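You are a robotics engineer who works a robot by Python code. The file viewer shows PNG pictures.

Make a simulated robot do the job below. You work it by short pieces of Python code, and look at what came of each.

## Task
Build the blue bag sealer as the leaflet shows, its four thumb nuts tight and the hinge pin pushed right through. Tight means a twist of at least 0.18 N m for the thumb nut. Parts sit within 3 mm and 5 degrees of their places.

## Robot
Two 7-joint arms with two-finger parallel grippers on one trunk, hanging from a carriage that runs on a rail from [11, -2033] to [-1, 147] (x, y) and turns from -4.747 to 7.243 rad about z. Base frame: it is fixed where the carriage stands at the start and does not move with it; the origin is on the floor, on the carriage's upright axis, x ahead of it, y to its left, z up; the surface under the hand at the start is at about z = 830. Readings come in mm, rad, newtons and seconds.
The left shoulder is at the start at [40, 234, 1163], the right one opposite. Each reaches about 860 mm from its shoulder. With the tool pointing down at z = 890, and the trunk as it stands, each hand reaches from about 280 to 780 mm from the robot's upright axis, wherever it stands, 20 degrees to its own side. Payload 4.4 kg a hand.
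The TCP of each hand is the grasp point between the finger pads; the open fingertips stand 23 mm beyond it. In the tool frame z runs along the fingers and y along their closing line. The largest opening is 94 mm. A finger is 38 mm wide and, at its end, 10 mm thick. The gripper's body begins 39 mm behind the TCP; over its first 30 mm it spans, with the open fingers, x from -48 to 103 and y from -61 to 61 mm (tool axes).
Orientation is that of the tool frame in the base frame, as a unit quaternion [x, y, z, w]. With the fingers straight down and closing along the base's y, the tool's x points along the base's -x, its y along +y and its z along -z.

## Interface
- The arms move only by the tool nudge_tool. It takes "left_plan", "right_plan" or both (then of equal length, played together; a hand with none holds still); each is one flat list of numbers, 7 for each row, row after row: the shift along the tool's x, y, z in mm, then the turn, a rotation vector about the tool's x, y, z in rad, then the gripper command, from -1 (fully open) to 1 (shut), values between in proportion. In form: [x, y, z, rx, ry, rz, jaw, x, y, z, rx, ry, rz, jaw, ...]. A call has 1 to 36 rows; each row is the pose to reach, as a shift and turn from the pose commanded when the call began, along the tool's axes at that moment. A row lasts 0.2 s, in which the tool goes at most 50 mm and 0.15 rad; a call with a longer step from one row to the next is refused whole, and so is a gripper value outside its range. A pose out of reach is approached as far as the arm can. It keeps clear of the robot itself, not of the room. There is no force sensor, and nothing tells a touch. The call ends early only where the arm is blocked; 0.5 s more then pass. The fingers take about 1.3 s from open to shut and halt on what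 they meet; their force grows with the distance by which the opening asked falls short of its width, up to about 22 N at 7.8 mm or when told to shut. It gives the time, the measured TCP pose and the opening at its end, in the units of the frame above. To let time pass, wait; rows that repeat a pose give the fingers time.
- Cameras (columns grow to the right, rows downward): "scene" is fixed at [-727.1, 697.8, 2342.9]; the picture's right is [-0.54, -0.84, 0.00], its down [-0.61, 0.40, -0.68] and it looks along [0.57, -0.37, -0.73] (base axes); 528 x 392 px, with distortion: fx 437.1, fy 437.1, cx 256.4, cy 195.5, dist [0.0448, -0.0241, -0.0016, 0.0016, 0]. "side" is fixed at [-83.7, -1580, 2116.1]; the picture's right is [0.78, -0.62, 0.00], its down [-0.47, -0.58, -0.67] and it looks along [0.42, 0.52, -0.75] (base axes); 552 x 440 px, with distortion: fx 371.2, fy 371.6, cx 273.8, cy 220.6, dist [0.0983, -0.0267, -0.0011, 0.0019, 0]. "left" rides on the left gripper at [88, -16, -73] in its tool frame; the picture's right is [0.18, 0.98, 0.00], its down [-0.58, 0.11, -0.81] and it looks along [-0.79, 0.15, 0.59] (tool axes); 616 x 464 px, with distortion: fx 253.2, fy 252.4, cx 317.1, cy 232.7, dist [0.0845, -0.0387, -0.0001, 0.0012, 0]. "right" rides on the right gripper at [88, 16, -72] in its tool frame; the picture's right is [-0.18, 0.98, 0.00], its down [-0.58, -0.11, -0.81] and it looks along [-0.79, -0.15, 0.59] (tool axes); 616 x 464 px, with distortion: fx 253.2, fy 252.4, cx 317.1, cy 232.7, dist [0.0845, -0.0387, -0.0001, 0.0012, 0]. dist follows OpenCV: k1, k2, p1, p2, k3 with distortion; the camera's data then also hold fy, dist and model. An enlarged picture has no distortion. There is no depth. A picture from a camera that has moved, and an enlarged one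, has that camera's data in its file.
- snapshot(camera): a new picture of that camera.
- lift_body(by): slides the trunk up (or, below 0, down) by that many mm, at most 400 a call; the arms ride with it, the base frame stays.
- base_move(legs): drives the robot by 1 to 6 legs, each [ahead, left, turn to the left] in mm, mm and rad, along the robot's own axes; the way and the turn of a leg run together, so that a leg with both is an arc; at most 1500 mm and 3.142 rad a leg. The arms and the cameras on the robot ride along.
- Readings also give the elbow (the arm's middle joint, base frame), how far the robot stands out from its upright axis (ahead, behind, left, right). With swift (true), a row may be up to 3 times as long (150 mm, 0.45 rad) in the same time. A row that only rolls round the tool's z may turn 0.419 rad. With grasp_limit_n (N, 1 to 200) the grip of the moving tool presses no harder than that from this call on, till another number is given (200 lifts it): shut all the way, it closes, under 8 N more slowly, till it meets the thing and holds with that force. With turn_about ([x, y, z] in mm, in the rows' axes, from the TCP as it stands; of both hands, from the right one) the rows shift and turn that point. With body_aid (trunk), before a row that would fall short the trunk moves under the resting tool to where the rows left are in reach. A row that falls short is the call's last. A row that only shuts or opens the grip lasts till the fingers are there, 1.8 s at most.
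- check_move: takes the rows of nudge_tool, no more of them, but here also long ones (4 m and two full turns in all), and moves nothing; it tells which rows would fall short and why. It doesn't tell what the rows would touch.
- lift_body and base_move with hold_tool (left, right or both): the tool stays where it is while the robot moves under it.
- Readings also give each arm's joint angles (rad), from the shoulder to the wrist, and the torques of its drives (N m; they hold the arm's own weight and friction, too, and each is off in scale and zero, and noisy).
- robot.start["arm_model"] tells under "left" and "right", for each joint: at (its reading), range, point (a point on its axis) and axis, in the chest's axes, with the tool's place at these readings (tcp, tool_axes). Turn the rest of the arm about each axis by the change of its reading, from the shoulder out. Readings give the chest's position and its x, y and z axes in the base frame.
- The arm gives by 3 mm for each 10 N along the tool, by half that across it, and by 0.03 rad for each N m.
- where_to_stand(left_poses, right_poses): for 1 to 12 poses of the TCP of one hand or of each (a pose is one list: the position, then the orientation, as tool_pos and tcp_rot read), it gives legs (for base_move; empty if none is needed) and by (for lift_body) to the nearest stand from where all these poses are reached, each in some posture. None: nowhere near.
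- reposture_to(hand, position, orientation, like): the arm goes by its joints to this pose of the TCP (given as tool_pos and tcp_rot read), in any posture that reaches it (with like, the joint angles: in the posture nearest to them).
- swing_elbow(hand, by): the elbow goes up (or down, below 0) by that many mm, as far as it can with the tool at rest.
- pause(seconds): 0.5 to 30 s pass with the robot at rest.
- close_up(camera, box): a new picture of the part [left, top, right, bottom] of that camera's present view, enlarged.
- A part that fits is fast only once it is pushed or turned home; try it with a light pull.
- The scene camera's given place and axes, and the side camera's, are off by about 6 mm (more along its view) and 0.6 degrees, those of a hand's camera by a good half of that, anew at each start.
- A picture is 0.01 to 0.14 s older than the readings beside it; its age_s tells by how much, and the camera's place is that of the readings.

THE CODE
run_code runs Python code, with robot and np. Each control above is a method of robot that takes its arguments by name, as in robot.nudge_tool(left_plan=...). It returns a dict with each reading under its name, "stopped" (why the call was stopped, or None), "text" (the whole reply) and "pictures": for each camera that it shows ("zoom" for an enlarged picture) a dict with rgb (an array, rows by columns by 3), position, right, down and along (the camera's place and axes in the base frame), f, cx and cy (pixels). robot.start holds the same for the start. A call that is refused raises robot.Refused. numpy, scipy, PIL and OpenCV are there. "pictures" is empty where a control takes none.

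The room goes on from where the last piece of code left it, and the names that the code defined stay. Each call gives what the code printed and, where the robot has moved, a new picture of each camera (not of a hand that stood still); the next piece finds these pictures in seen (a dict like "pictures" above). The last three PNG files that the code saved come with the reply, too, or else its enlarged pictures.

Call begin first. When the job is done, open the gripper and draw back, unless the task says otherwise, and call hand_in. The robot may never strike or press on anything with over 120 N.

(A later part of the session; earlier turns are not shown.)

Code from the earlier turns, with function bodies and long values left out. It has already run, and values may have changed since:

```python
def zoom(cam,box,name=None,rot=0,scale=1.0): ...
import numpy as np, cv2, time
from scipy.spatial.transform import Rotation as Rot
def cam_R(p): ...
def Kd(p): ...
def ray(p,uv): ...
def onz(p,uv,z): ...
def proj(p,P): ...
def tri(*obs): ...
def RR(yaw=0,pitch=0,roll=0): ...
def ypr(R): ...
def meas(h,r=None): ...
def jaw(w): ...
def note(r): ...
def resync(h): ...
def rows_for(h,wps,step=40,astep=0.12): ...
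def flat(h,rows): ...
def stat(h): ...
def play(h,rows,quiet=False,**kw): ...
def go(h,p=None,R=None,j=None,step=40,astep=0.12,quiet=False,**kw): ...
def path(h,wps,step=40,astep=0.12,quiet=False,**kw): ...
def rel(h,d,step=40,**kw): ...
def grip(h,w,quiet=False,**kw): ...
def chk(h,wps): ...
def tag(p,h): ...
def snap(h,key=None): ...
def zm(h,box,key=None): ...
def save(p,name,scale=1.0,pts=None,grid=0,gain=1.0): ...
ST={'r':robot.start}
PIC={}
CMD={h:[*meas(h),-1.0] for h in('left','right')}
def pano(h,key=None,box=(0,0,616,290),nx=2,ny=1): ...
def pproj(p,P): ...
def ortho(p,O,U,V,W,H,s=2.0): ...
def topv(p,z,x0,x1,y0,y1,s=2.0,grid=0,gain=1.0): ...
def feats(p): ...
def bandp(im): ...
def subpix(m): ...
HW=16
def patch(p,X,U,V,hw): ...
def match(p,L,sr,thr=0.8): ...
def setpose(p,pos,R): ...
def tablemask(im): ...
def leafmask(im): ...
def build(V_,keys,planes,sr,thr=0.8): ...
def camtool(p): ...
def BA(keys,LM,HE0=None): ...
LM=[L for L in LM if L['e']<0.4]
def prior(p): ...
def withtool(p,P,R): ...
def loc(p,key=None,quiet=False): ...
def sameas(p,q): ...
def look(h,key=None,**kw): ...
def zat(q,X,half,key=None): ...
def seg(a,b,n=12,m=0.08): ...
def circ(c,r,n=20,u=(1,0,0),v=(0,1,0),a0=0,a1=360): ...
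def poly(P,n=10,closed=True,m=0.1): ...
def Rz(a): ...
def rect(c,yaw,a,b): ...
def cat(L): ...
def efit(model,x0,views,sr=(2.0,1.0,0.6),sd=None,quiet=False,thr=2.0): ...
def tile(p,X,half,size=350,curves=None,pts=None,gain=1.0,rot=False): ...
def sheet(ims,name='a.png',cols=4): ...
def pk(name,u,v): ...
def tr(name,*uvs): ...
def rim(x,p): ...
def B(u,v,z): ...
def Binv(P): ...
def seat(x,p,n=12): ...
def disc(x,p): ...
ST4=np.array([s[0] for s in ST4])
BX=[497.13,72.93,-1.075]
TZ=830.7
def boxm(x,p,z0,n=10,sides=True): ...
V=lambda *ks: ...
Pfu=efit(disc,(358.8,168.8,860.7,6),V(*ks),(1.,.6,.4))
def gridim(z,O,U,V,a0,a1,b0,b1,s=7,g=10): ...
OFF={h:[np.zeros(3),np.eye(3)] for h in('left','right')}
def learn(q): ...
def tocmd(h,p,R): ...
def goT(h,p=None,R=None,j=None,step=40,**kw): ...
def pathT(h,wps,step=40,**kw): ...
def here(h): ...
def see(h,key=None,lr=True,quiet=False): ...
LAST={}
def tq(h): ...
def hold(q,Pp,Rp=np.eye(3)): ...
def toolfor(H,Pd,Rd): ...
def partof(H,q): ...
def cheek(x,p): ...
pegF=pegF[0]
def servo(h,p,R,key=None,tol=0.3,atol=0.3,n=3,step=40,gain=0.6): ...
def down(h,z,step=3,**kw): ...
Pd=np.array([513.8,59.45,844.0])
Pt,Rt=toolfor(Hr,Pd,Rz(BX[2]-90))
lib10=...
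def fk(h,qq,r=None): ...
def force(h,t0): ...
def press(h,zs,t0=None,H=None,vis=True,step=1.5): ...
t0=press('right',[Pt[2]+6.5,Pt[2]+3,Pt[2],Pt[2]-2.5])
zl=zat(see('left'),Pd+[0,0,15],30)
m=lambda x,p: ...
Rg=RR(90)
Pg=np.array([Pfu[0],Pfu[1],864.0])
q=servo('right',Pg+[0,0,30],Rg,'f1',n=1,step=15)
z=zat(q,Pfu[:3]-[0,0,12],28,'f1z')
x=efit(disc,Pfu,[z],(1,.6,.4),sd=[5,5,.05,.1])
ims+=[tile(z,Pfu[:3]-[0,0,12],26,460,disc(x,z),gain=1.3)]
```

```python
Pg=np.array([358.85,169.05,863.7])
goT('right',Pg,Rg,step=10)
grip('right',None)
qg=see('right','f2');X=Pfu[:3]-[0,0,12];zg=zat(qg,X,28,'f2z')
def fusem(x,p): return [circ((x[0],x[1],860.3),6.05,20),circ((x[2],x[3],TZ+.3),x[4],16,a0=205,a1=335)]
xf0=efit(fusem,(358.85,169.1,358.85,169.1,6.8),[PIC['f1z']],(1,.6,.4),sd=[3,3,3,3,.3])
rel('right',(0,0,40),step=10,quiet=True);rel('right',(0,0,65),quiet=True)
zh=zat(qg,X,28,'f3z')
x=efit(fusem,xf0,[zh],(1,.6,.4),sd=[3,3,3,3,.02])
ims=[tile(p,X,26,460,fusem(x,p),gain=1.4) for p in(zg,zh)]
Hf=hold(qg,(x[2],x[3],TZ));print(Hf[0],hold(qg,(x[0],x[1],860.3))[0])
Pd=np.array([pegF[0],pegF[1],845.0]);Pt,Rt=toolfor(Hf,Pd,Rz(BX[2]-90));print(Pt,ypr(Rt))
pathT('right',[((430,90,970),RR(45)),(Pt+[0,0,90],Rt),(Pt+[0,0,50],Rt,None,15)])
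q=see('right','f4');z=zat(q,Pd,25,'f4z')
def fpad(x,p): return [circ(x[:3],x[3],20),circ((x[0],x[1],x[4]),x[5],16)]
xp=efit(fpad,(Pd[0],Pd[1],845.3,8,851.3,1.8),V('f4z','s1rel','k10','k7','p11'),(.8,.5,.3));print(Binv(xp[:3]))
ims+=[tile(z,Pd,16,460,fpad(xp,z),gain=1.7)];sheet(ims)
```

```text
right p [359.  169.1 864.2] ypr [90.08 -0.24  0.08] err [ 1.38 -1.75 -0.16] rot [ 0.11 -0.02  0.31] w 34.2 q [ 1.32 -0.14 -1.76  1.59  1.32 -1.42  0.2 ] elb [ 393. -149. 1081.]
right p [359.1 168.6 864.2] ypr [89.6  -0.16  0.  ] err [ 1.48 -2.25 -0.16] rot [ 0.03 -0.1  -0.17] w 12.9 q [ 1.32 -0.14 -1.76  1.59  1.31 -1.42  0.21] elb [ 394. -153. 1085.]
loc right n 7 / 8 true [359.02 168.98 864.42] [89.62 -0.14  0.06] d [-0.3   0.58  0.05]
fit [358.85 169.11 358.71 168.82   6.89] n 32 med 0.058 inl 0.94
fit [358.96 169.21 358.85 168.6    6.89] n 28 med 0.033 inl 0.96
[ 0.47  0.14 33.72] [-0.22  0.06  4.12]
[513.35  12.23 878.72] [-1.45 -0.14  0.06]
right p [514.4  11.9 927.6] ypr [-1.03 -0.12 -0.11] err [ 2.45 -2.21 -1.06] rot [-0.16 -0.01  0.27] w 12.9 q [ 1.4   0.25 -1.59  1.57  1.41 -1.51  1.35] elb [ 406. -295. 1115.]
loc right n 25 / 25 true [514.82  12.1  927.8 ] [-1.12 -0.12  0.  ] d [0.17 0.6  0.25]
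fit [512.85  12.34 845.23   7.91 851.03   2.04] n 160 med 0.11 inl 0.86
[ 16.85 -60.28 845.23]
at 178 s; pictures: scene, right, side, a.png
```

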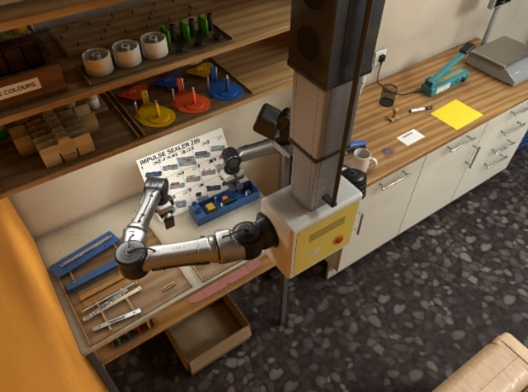

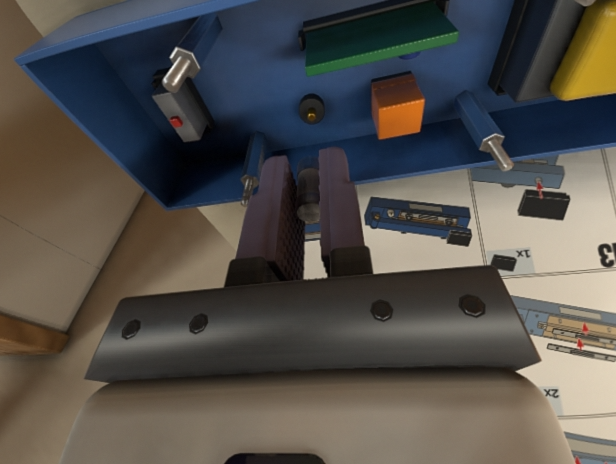

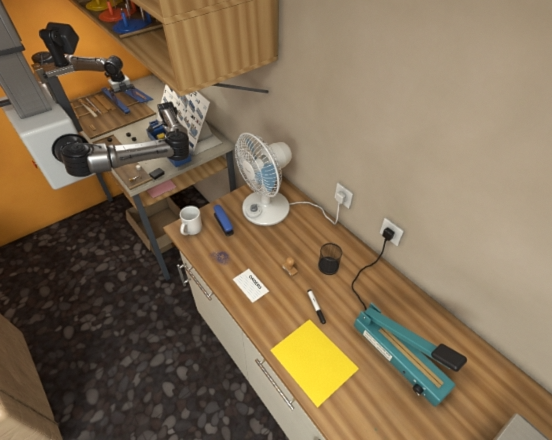

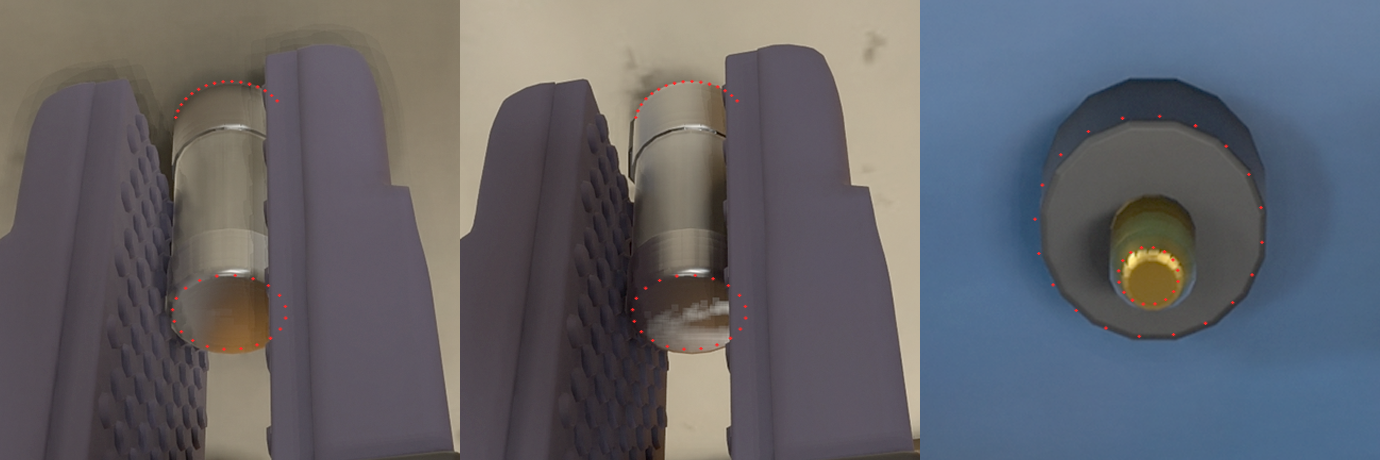

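```python
Hf=(np.array([0.2,0.1,33.7]),Hf[1])
Pd=np.array([513.0,12.5,845.1]);Pt,Rt=toolfor(Hf,Pd,Rz(BX[2]-89.6))
q=servo('right',Pt+[0,0,25],Rt,'f5',n=1,step=10)
q=servo('right',Pt+[0,0,9],Rt,'f5',n=3,step=6,atol=.6)
z=zat(q,Pd+[0,0,10],25,'f5z');Pp,Rp=partof(Hf,q);print(Pp-Pd)
ims=[tile(z,Pd+[0,0,10],20,500,fpad(xp,z)+[circ(Pp,6.9)],gain=1.7)]
assert np.linalg.norm((Pp-Pd)[:2])<0.9
t0=press('right',[Pt[2]+6.5,Pt[2]+3,Pt[2],Pt[2]-2.5])
z=zat(LAST['right'],Pd+[0,0,10],25);ims+=[tile(z,Pd+[0,0,10],20,500,fpad(xp,z),gain=1.7)];sheet(ims)
```

```text
servo right n 15 err [-1.52 -0.3   0.76] [-0.15  0.11 -0.08]
 servo right n 10 err [ 0.46 -0.21 -0.97] [-0.12  0.   -0.05]
 servo right n 8 err [ 0.34 -0.02  0.01] [-0.11 -0.03 -0.1 ]
 servo right n 8 err [ 0.43 -0.06  0.09] [-0.11 -0.02 -0.11]
[ 0.45 -0.13  9.09]
 aim 885.3 read [512.3  11.8 886.8] true [513.48  12.09 885.94] [-1.13 -0.15 -0.08] n8 F [ 0.13  1.54 -0.98] w 12.9
 aim 881.8 read [512.6  12.2 884.4] true [513.42  12.13 883.57] [-1.14 -0.31 -0.13] n5 F [ 0.31  2.88 -3.92] w 12.9
 aim 878.8 read [512.4  13.3 881.8] true [512.52  13.07 881.4 ] [-1.15 -0.2  -0.11] n1 F [-0.47  3.49 -7.12] w 12.9
 aim 876.3 read [513.3  12.6 880.2] true [513.4   12.49 880.26] [-1.2   0.04 -0.18] n2 F [ 3.51  4.75 -9.93] w 12.9
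at 183 s; pictures: scene, right, side, a.png
```

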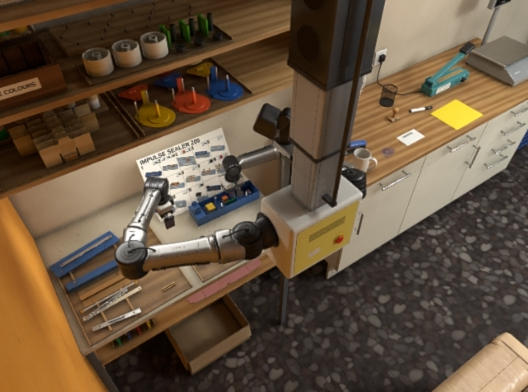

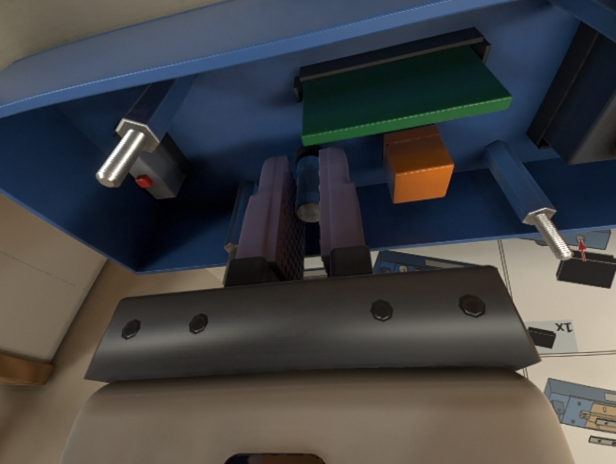

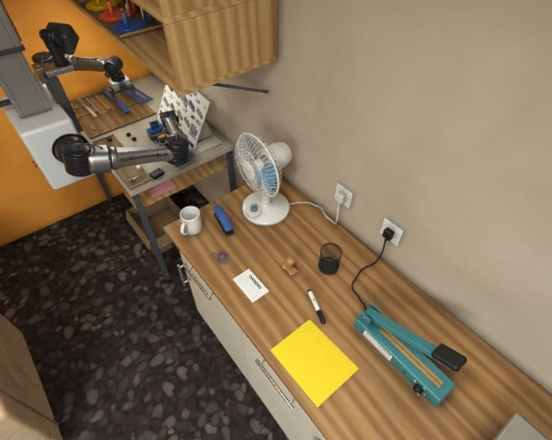

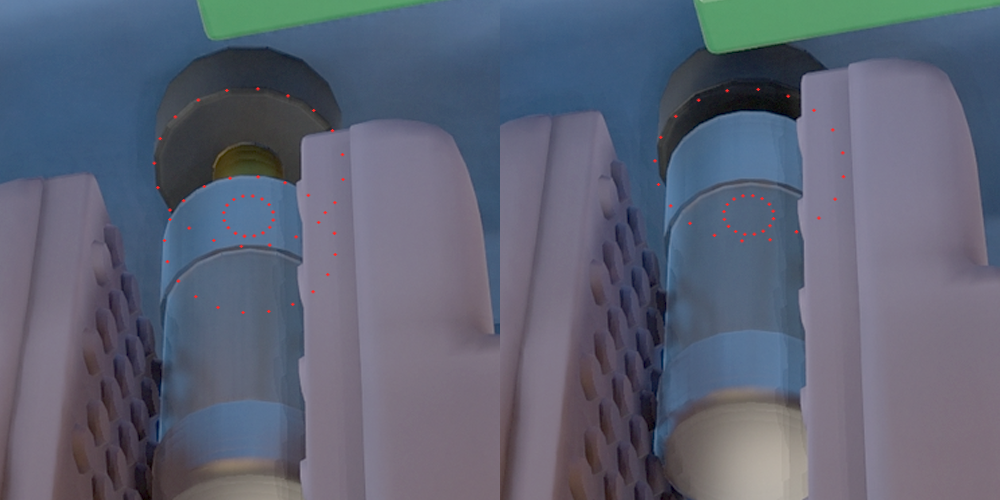

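```python
press('right',[874,872,870.3],t0,vis=False)
zc_=meas('right')[0][2]
press('right',[878.5,880.3],t0,vis=False,step=3)
down('right',878.4,quiet=True)
grip('right',20)
rel('right',(0,0,25),step=8,quiet=True);rel('right',(0,0,45),step=15,quiet=True)
q=see('right','f6');z=zat(q,Pd+[0,0,15],28,'f6z')
goT('right',(490,-20,990),RR(60,20));q=see('right','f7');z2=zat(q,Pd+[0,0,15],28,'f7z')
x=efit(disc,(Pd[0],Pd[1],874.6,6.05),[z,z2],(1.5,1,.5));print(Binv(x[:3]))
sheet([tile(p,Pd+[0,0,15],26,460,disc(x,p),gain=1.5) for p in(z,z2)])
save(q,'b.png',gain=1.4)
```

```text
aim 874.0 read [513.2  12.2 879.3]  F [  1.19   3.73 -10.54] w 12.9
 aim 872.0 read [513.2  12.1 879. ]  F [  2.13   4.8  -12.83] w 12.9
 aim 870.3 read [513.2  12.1 879. ]  F [  3.57   4.93 -18.81] w 12.9
 aim 878.5 read [513.1  12.1 879. ]  F [-2.63  2.    3.33] w 12.9
 aim 880.3 read [513.   12.1 879. ]  F [-4.61  0.53  5.51] w 12.9
right p [512.9  12.7 879.5] ypr [-1.15 -0.34  0.35] err [ 1.62 -2.12  0.52] rot [ 0.09 -0.1   0.02] w 20.0 q [ 1.32  0.24 -1.62  1.52  1.33 -1.45  1.33] elb [ 398. -292. 1088.]
loc right n 29 / 29 true [513.21  12.63 948.76] [-1.26 -0.31  0.26] d [ 0.59 -0.09 -0.64]
right p [489.7 -20.2 989.7] ypr [60.33 19.9   0.12] err [ 1.62 -2.38 -0.52] rot [ 0.15 -0.02  0.2 ] w 20.0 q [ 1.61  0.2  -1.73  1.54  1.71 -1.76  0.29] elb [ 411. -278. 1187.]
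loc right n 55 / 55 true [489.72 -20.15 989.93] [60.19 19.93  0.07] d [0.29 0.42 0.33]
fit [512.62  12.4  875.64   6.41] n 42 med 0.078 inl 0.83
[ 16.62 -60.22 875.64]
at 193 s; pictures: scene, right, side, a.png, b.png
```

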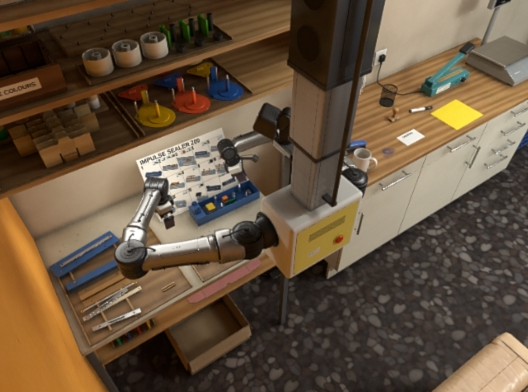

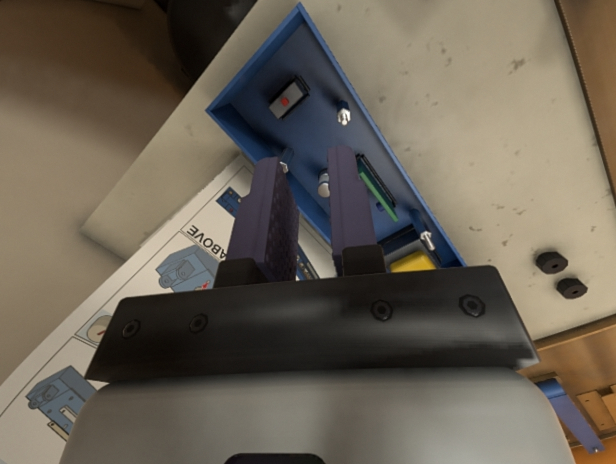

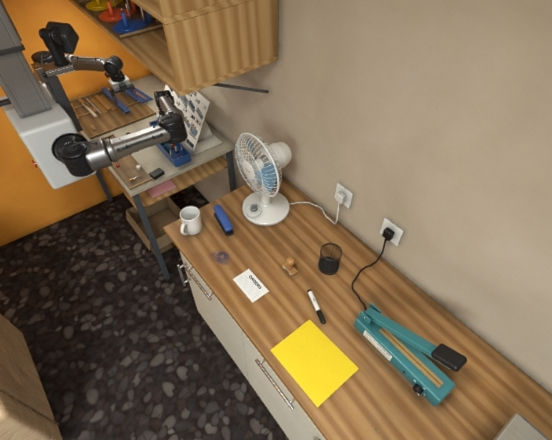

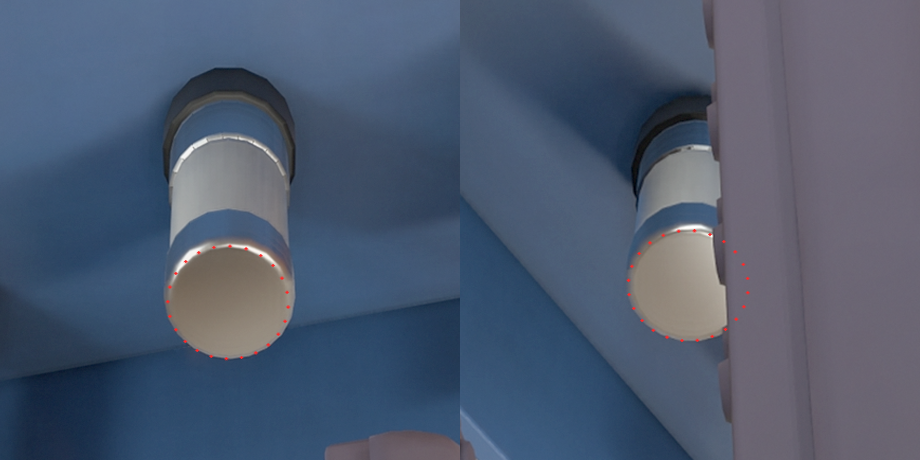

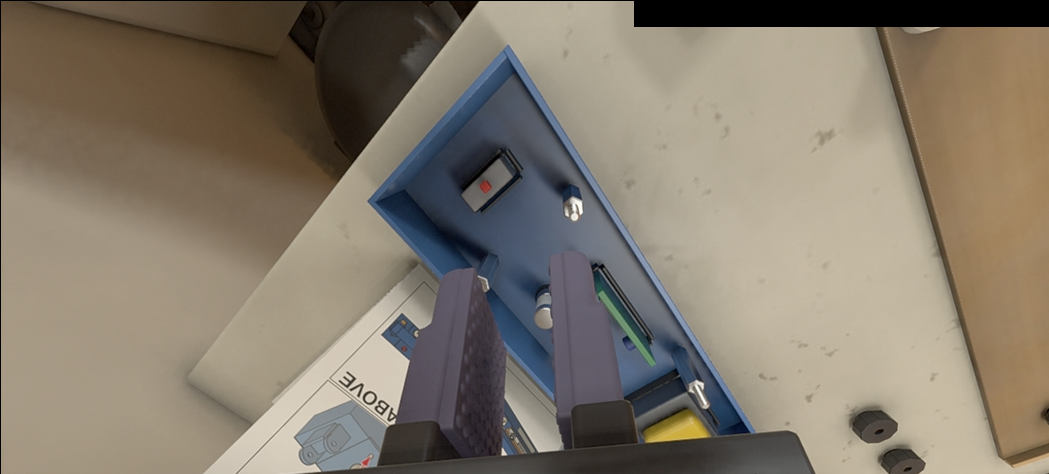

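```python
m=lambda x,p:poly(rect(x[:3],x[3],x[4],x[5]),10,m=.15)
x=efit(m,(479.2,47.8,877,BX[2],3.7,60),V('f6','f7'),(1.5,1,.5),sd=[3,3,1,3,.2,.2]);print('pcb',Binv(x[:3]))
ims=[tile(PIC[k],X,10,230,pts=X) for X in ST4 for k in['f6']]+[tile(PIC['f7'],X,10,230,pts=X) for X in ST4[[1,3]]];sheet(ims,'b.png',6)
pathT('right',[((400,-80,1020),RR(0,0),jaw(94))])
chk('left',[((500,560,1020),RR(0,0)),((540,620,1000),RR(0,0))])
pathT('left',[((480,520,1020),RR(0,0)),((520,620,1000),RR(0,0))])
q=see('left','d1')
save(topv(q,852,480,760,480,900,3,20,1.4),'a.png')
```

```text
fit [478.81  47.8  877.09  -1.07   3.58  59.9 ] n 80 med 0.079 inl 0.85
pcb [-17.84 -25.47 877.09]
right p [ 399.7  -80.1 1020.1] ypr [-0.34 -0.   -0.11] err [ 1.34 -2.43 -0.19] rot [-0.02 -0.05 -0.27] w 93.7 q [ 1.66  0.55 -1.66  2.15  1.61 -1.5   1.59] elb [ 373. -405. 1204.]
every row is in reach
left p [ 518.4  620.1 1000.7] ypr [ 0.11 -0.23 -0.  ] err [-1.78 -0.57  1.08] rot [-0.3  -0.63  0.37] w 94.2 q [ 1.45  1.23 -1.46  1.19  1.53 -1.55 -0.04] elb [ 195.  575. 1170.]
loc left n 7 / 7 true [ 519.52  620.49 1000.86] [ 0.09 -0.22  0.05] d [0.83 0.66 0.01]
at 199 s; pictures: scene, right, left, side, b.png, a.png
```

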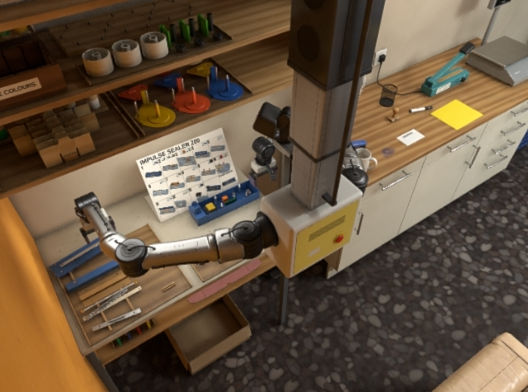

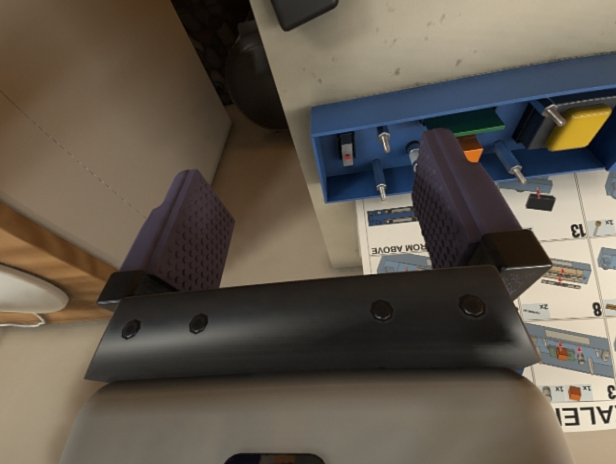

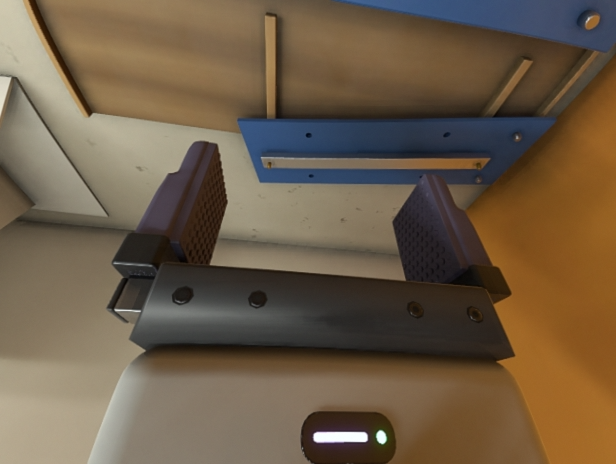

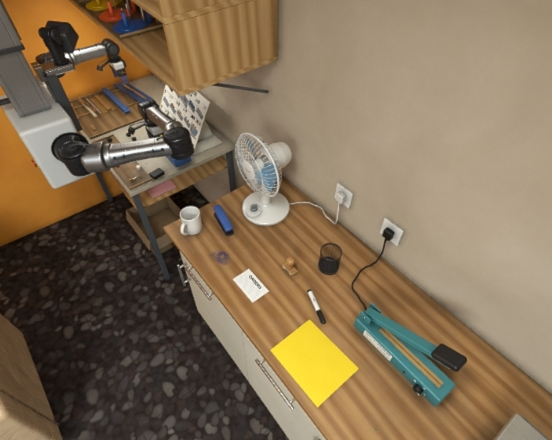

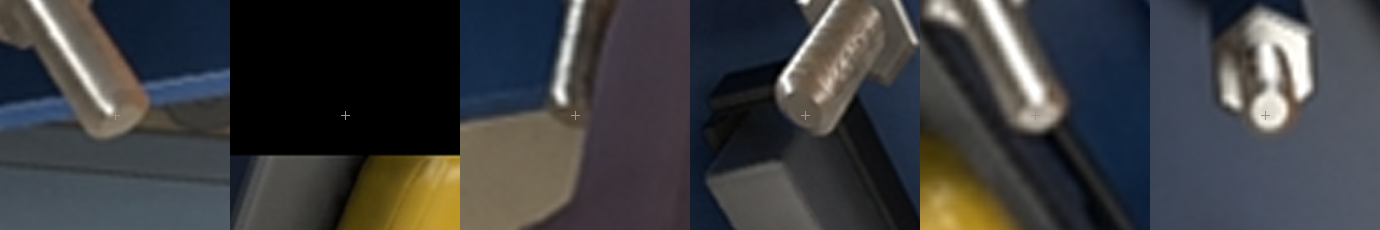

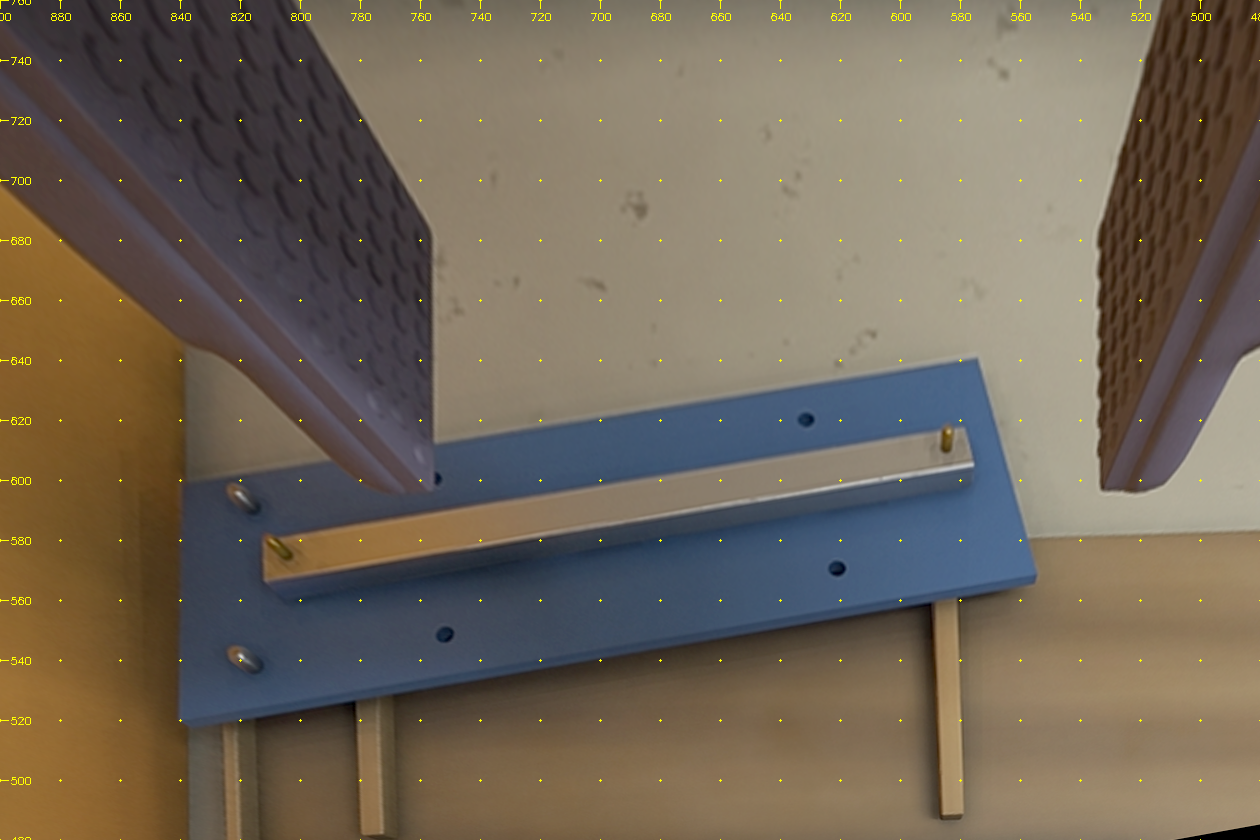

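```python
goT('left',(470,470,1010),RR(-45,0))
r=note(robot.base_move(legs=[[0,138,0]]));print(r['robot x, y, heading'],r['chest position'])
for h in CMD: resync(h);OFF[h]=[np.zeros(3),np.eye(3)];stat(h)
goT('left',(560,640,990),RR(-60,10));q=see('left','d2')
goT('left',(570,690,990),RR(0,20));q=see('left','d3')
sheet([PIC['d2']['rgb'],PIC['d3']['rgb']],cols=1)
```

```text
left p [ 469.4  469.3 1008.3] ypr [-45.39   0.34   0.23] err [-1.27 -0.89 -0.47] rot [ 0.15 -0.53 -0.05] w 94.2 q [ 1.41  1.31 -1.42  1.78  1.52 -1.59 -0.32] elb [ 166.  586. 1167.]
[-3.7, 136.1, 0.003] [-0.6, 139.4, 1183.2]
left p [ 468.9  607.5 1008.3] ypr [-45.18   0.24   0.27] err [0. 0. 0.] rot [0. 0. 0.] w 94.2 q [ 1.41  1.31 -1.42  1.78  1.53 -1.59 -0.32] elb [ 165.  726. 1168.]
right p [ 398.5   58.2 1020.6] ypr [-0.11  0.11 -0.  ] err [0. 0. 0.] rot [0. 0. 0.] w 93.7 q [ 1.65  0.55 -1.66  2.15  1.6  -1.5   1.59] elb [ 374. -266. 1203.]
left p [558.9 638.5 989.7] ypr [-59.74   9.9   -0.26] err [-1.1 -1.5 -0.3] rot [-0.21  0.18  0.3 ] w 94.2 q [ 1.43  1.04 -1.45  1.34  1.39 -1.69 -0.75] elb [ 251.  681. 1158.]
loc left n 32 / 32 true [559.23 639.06 989.81] [-59.81   9.87  -0.33] d [-0.09  0.71  0.26]
left p [570.5 690.5 990.2] ypr [-0.2  20.15  0.2 ] err [-0.27 -0.44  0.01] rot [-0.09  0.37 -0.02] w 94.2 q [ 1.42  0.86 -1.41  0.8   1.44 -1.89 -0.07] elb [ 302.  635. 1154.]
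loc left n 0 / 0 true [570.85 691.04 990.21] [-0.21 20.11  0.2 ] d [0. 0. 0.]
at 206 s; pictures: scene, right, left, side, a.png
```

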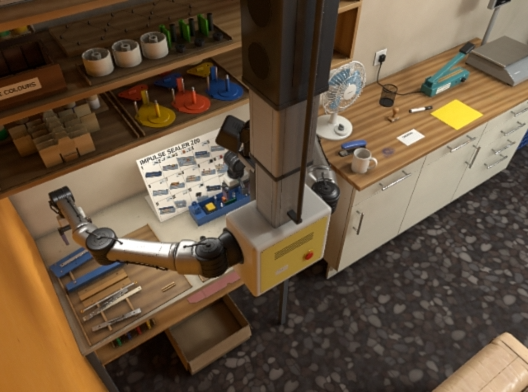

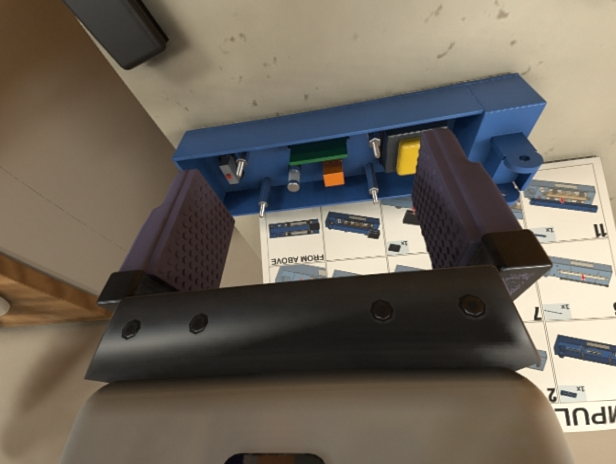

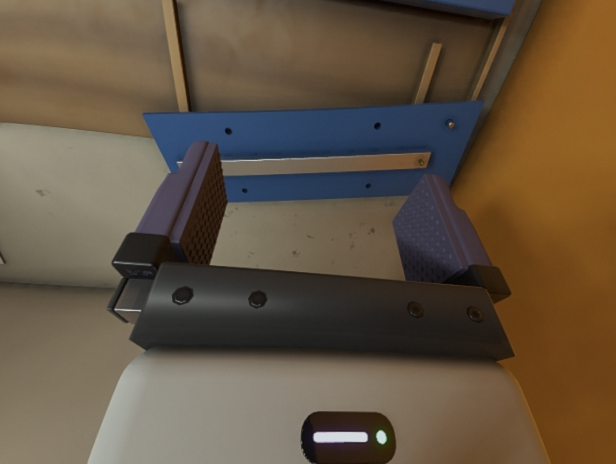

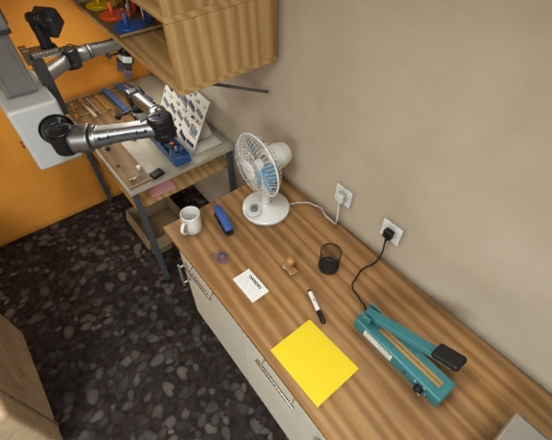

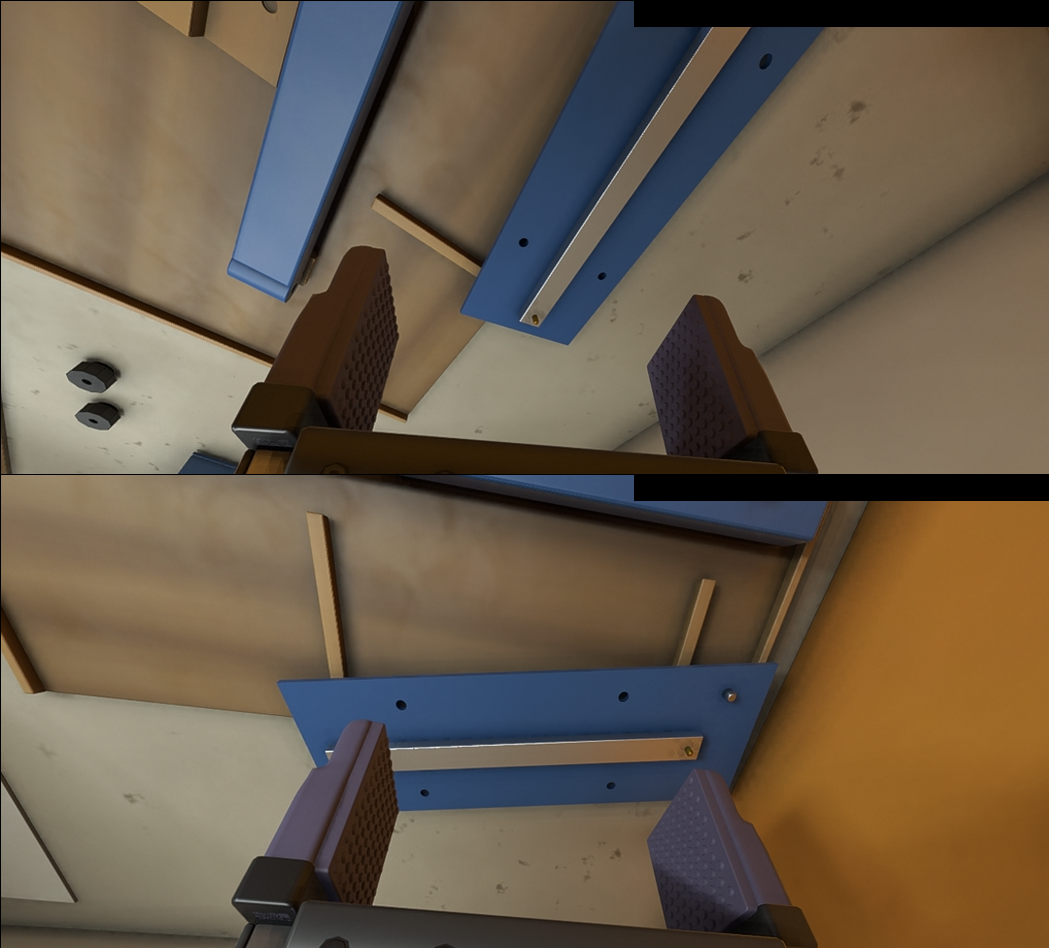

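```python
lib11=r'''
def addlm(p,z,x0,x1,y0,y1,mf=None,nmax=40,minstd=0.008,tagn='t2'):
    O=np.array([x1,y1,z],float);U=np.array([0,-1,0.]);Vv=np.array([-1,0,0.])
    im=ortho(p,O,U,Vv,y1-y0,x1-x0,2.0);b=bandp(im)
    m=mf(im) if mf else cv2.erode((im.sum(-1)>30).astype(np.uint8),np.ones((45,45),np.uint8))
    c=cv2.goodFeaturesToTrack(b,nmax,0.05,14,mask=m,blockSize=9);n=0
    for u,v in ([] if c is None else c[:,0]):
        X=O+U*u/2+Vv*v/2
        if any(np.linalg.norm(L['X']-X)<5 for L in LM): continue
        T=bandp(patch(p,X,U,Vv,HW+8))[8:-8,8:-8]
        if T.std()<minstd: continue
        LM.append(dict(X=X,U=U,V=Vv,T=T,pl=tagn));n+=1
    return n
def se3(x): return np.array(x[:3],float),Rot.from_euler('ZYX',x[3:6],degrees=True).as_matrix()
def xf(curves,P,R): return [(c[0]@R.T+P,c[1]@R.T) for c in curves]
'''
open('lib11.py','w').write(lib11); exec(lib11)
def tm2(im):
    f=im.astype(float); m=(f[...,1]>45)&(f[...,1]/(f[...,0]+1)>0.78)&(f[...,2]/(f[...,0]+1)<0.9)&(f[...,2]/(f[...,0]+1)>0.45)
    return cv2.erode(m.astype(np.uint8),np.ones((2*HW+9,2*HW+9),np.uint8))
print(addlm(PIC['d2'],TZ,625,790,400,830,tm2))
loc(PIC['d1'],'d1');loc(PIC['d3'],'d3');learn(PIC['d3'])
d1,d2,d3=V('d1','d2','d3')
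def o1(c,r): return pproj(d1,np.array([760-r/3,900-c/3,852.]))
Hs_=[tri((d1,o1(837,568)),(d2,(523,242)),(d3,(401,231))),tri((d1,o1(806,420)),(d2,(601,276)),(d3,(424,319))),tri((d1,o1(445,635)),(d3,(623,222))),tri((d2,(765,61)),(d3,(611,312)))]
for h_ in Hs_: print(h_)
print('corners',tri((d1,o1(1036,576)),(d2,(461,311)),(d3,(278,208))),tri((d1,o1(978,358)),(d2,(568,345))),tri((d1,o1(180,723)),(d3,(777,189))))
print('pegs',tri((d1,o1(947,429)),(d2,(534,321))),tri((d1,o1(272,540)),(d3,(690,279))))
print('anvil',tri((d1,o1(973,464)),(d2,(520,321))),tri((d1,o1(266,582)),(d3,(702,263))),tri((d1,o1(263,537)),(d3,(697,285))))
```

```text
23
loc left n 23 / 24 true [ 519.26  620.53 1000.56] [ 0.18 -0.15 -0.  ] d [ 0.58  0.7  -0.28]
loc left n 14 / 14 true [570.49 691.2  990.32] [-0.18 20.12  0.16] d [-0.36  0.16  0.12]
(array([570.31, 621.28, 851.97]), [0.43, 0.27, 0.19])
(array([629.83, 632.92, 840.36]), [0.19, 0.28, 0.16])
(array([545.39, 748.38, 857.2 ]), [0.21, 0.21])
(array([604.3 , 760.05, 847.63]), [0.32, 0.32])
corners (array([568.43, 554.75, 850.36]), [0.63, 0.48, 0.34]) (array([657.73, 571.82, 833.73]), [0.32, 0.32]) (array([514.65, 828.48, 862.74]), [0.11, 0.11])
pegs (array([609.05, 585.48, 860.42]), [0.73, 0.73]) (array([569.88, 796.33, 866.51]), [0.43, 0.43])
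anvil (array([604.39, 575.89, 852.94]), [0.18, 0.18]) (array([560.56, 803.39, 860.65]), [0.14, 0.14]) (array([574.88, 805.41, 860.28]), [0.89, 0.89])
at 206 s; pictures: none, as the robot has not moved
```

```python
Hh=np.array([h_[0] for h_ in Hs_]);c=Hh.mean(0);ex=Hh[1]+Hh[3]-Hh[0]-Hh[2];ey=Hh[2]+Hh[3]-Hh[0]-Hh[1]
print(np.linalg.norm(ex)/2,np.linalg.norm(ey)/2);ey/=np.linalg.norm(ey);ex-=ey*(ex@ey);ex/=np.linalg.norm(ex);R_=np.c_[ex,ey,np.cross(ex,ey)]
for P in [(568.43,554.75,850.36),(657.73,571.82,833.73),(514.65,828.48,862.74),(609.05,585.48,860.42),(569.88,796.33,866.51),(604.39,575.89,852.94),(560.56,803.39,860.65),(574.88,805.41,860.28)]: print((np.array(P)-c)@R_)
x0=np.r_[c,Rot.from_matrix(R_).as_euler('ZYX',degrees=True)]
def deckl(g):
    hu,hv,hr,w,v0,v1,aw,a0,a1,ah=g
    out=[circ((su*hu,sv*hv,0),hr,16) for su in(-1,1) for sv in(-1,1)]
    out+=poly([(-w,v0,0),(w,v0,0),(w,v1,0),(-w,v1,0)],14)+poly([(-aw,a0,ah),(aw,a0,ah),(aw,a1,ah),(-aw,a1,ah)],14)
    return out
deckm=lambda x,p:xf(deckl(x[6:]),*se3(x))
xd=efit(deckm,np.r_[x0,31,65,3,46,-130,150,7,-116,116,9],[d1,d2,d3],(2,1.2,.8,.5))
P,R=se3(xd)
sheet([tile(p,P+R@[0,v,0],75,345,deckm(xd,p),gain=1.6) for p in(d1,d3) for v in(-100,0,100)]+[tile(d2,P+R@[0,v,0],75,345,deckm(xd,d2),gain=1.6) for v in(-100,0)])
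```

```text
61.269344546639665 129.74812913045764
[ -45.7  -129.4    -0.59]
[  46.71 -130.84   -1.23]
[-45.   149.83  -1.55]
[  -2.11 -106.71   16.16]
[  1.2  107.78  12.44]
[  -7.23 -115.56    8.1 ]
[ -5.37 116.22   4.92]
[  8.91 115.4    7.08]
fit [ 587.93  691.09  847.56   11.2    11.01    1.89   31.06   65.2     2.78   46.18 -130.15  150.83    8.15 -116.31  116.56    7.65] n 455 med 0.067 inl 0.96
at 206 s; pictures: a.png
```

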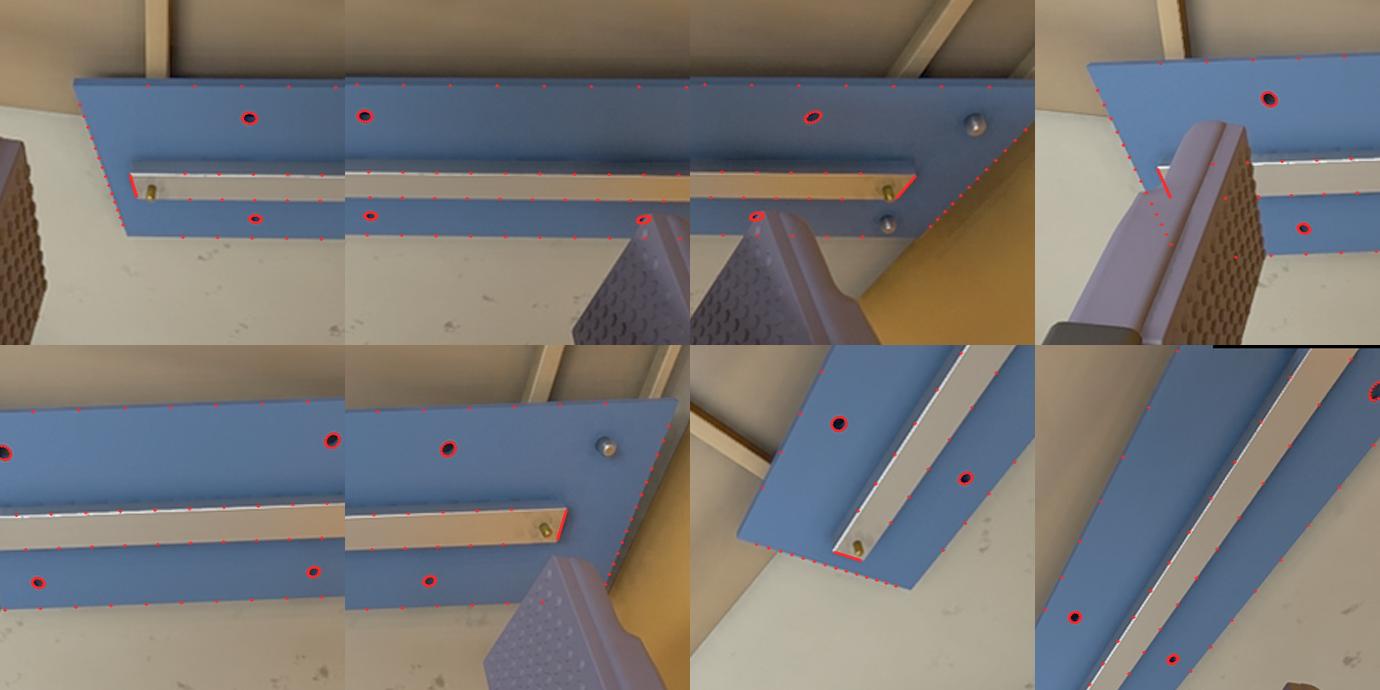

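```python
Pk,Rk=se3(xd);print('corner',Pk+Rk@[46,151,0])
Rg=Rk@RR(-90);Pg=Pk+Rk@[0,6,23.2];nk=Rk[:,2]
chk('left',[((560,670,980),RR(-50,5)),(Pg+nk*60,Rg),(Pg,Rg)])
pathT('left',[((560,670,980),RR(-50,5),jaw(32)),(Pg+nk*60,Rg)])
q=servo('left',Pg+nk*25,Rg,'d4',n=1,step=15);stat('left')
x=efit(deckm,xd,[q,d1,d2,d3],(1.2,.8,.5))
save(q,'a.png',1.2,pts=pproj(q,cat(deckm(x,q))[0][::4]),gain=1.4)
```

```text
corner [603.85 848.09 843.67]
every row is in reach
left p [603.6 696.6 929. ] ypr [-79.16   1.71 -11.09] err [ 0.4  -0.51 -0.24] rot [-0.28  0.38  0.01] w 32.1 q [ 1.34  0.77 -1.39  0.61  1.44 -1.64 -1.55] elb [ 322.  612. 1133.]
 servo left n 9 err [-1.07  0.22 -0.6 ] [-0.11 -0.03  0.08]
left p [596.1 696.8 893.5] ypr [-79.16   1.71 -11.09] err [-0.32 -0.15 -1.41] rot [-0.28  0.38  0.01] w 32.1 q [ 1.28  0.78 -1.38  0.62  1.43 -1.58 -1.54] elb [ 319.  614. 1114.]
fit [ 587.96  691.09  847.52   11.17   10.93    1.86   31.03   65.21    2.78   46.13 -130.14  150.91    8.12 -116.27  116.62    7.65] n 550 med 0.07 inl 0.93
at 210 s; pictures: scene, left, side, a.png
```

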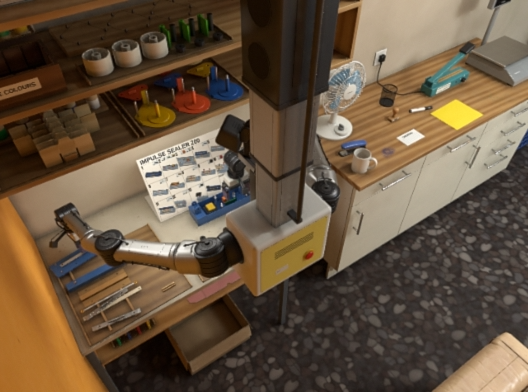

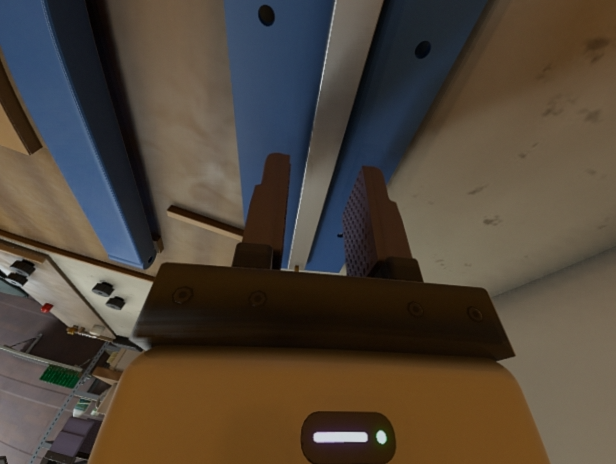

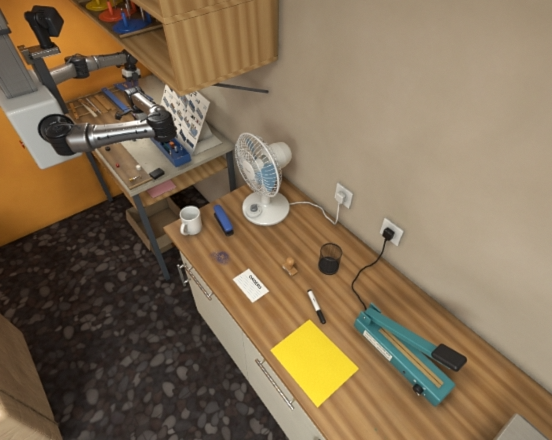

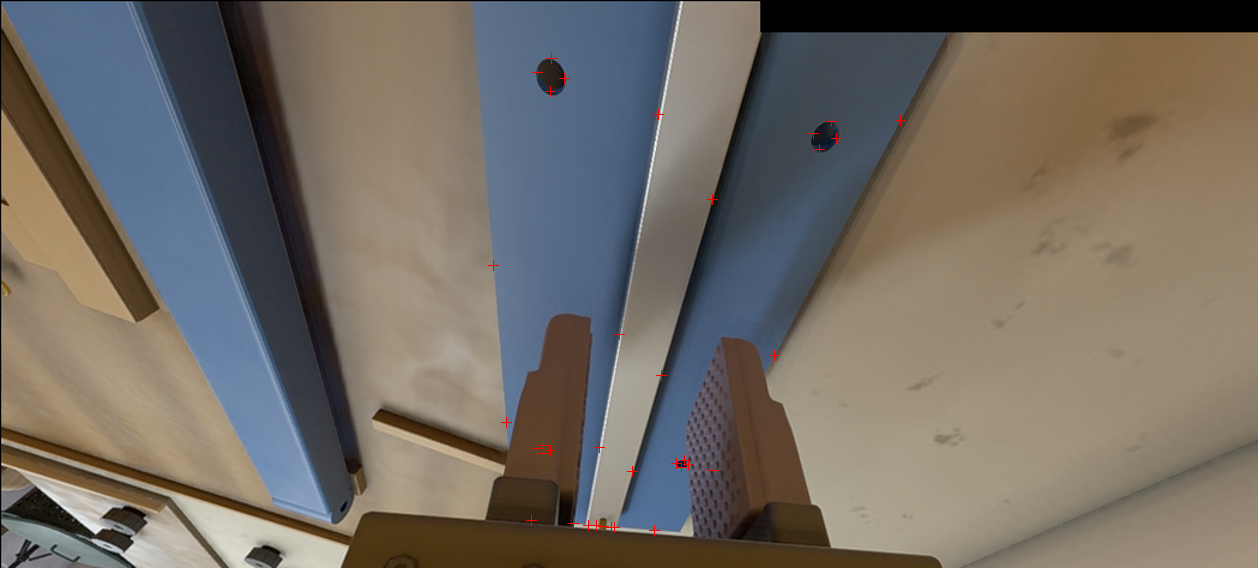

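```python
xd=x;Pk,Rk=se3(xd);Rg=Rk@RR(-90);Pg=Pk+Rk@[0,6,23.2];nk=Rk[:,2]
q=servo('left',Pg+nk*5,Rg,'d5',n=2,step=8,tol=.5,atol=.4);t0=tq('left')
rel('left',-nk*((q['true'][0]-Pg)@nk),step=2);print(force('left',t0))
q=see('left','d6');print(Rk.T@(q['true'][0]-Pk))
grip('left',None);print(force('left',t0))
qg=see('left','d7')
rel('left',nk*6+[0,-3,0],step=2);print(force('left',t0))
rel('left',nk*20+[0,-12,0],step=5);print(force('left',t0))
ph=sameas(pano('left'),qg)
G=xd[6:].copy()
deckp=lambda x,p:xf(deckl(G),*se3(x))
x1=efit(deckp,xd[:6],[qg],(1.2,.8,.5));x2=efit(deckp,x1,[ph],(2,1.2,.8,.5))
save(ph,'a.png',1.2,pts=pproj(ph,cat(deckp(x1,q))[0][::4]),gain=1.4)
```

```text
servo left n 11 err [ 0.62 -0.58 -0.53] [-0.05  0.01  0.17]
 servo left n 11 err [ 0.59 -0.49 -0.41] [-0.04  0.01  0.17]
left p [592.2 698.2 871.5] ypr [-78.99   1.71 -10.92] err [-0.13  1.23 -0.05] rot [-0.34  0.27  0.28] w 32.1 q [ 1.24  0.76 -1.37  0.59  1.43 -1.55 -1.56] elb [ 320.  609. 1103.]
[ 0.45  0.04 -1.26]
loc left n 10 / 11 true [591.76 697.53 871.63] [-79.04   1.72 -10.96] d [-0.38  0.11 -0.15]
[ 0.31  6.38 24.42]
left p [592.3 698.2 871.5] ypr [-78.99   1.71 -10.92] err [-0.03  1.23 -0.05] rot [-0.34  0.27  0.28] w 15.2 q [ 1.24  0.76 -1.37  0.59  1.43 -1.55 -1.56] elb [ 320.  609. 1103.]
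[-0.25  0.16 -0.91]
loc left n 11 / 12 true [591.78 697.54 871.63] [-79.05   1.73 -10.95] d [-0.39  0.13 -0.1 ]
left p [593.5 692.5 877.4] ypr [-78.99   1.71 -10.92] err [ 0.01 -1.5  -0.03] rot [-0.34  0.27  0.28] w 15.2 q [ 1.24  0.77 -1.36  0.62  1.43 -1.56 -1.54] elb [ 316.  611. 1106.]
[-0.32  0.22  1.92]
left p [597.7 681.5 896.6] ypr [-78.99   1.71 -10.92] err [ 0.37 -0.6  -0.46] rot [-0.34  0.27  0.28] w 15.2 q [ 1.27  0.79 -1.36  0.69  1.42 -1.6  -1.49] elb [ 312.  618. 1117.]
[ 0.14 -0.79  2.78]
fit [588.76 691.19 847.6   11.19  10.72   1.75] n 96 med 0.131 inl 0.73
fit [588.76 691.19 847.55  11.21  10.62   1.66] n 91 med 0.103 inl 0.76
at 216 s; pictures: scene, left, side, a.png
```

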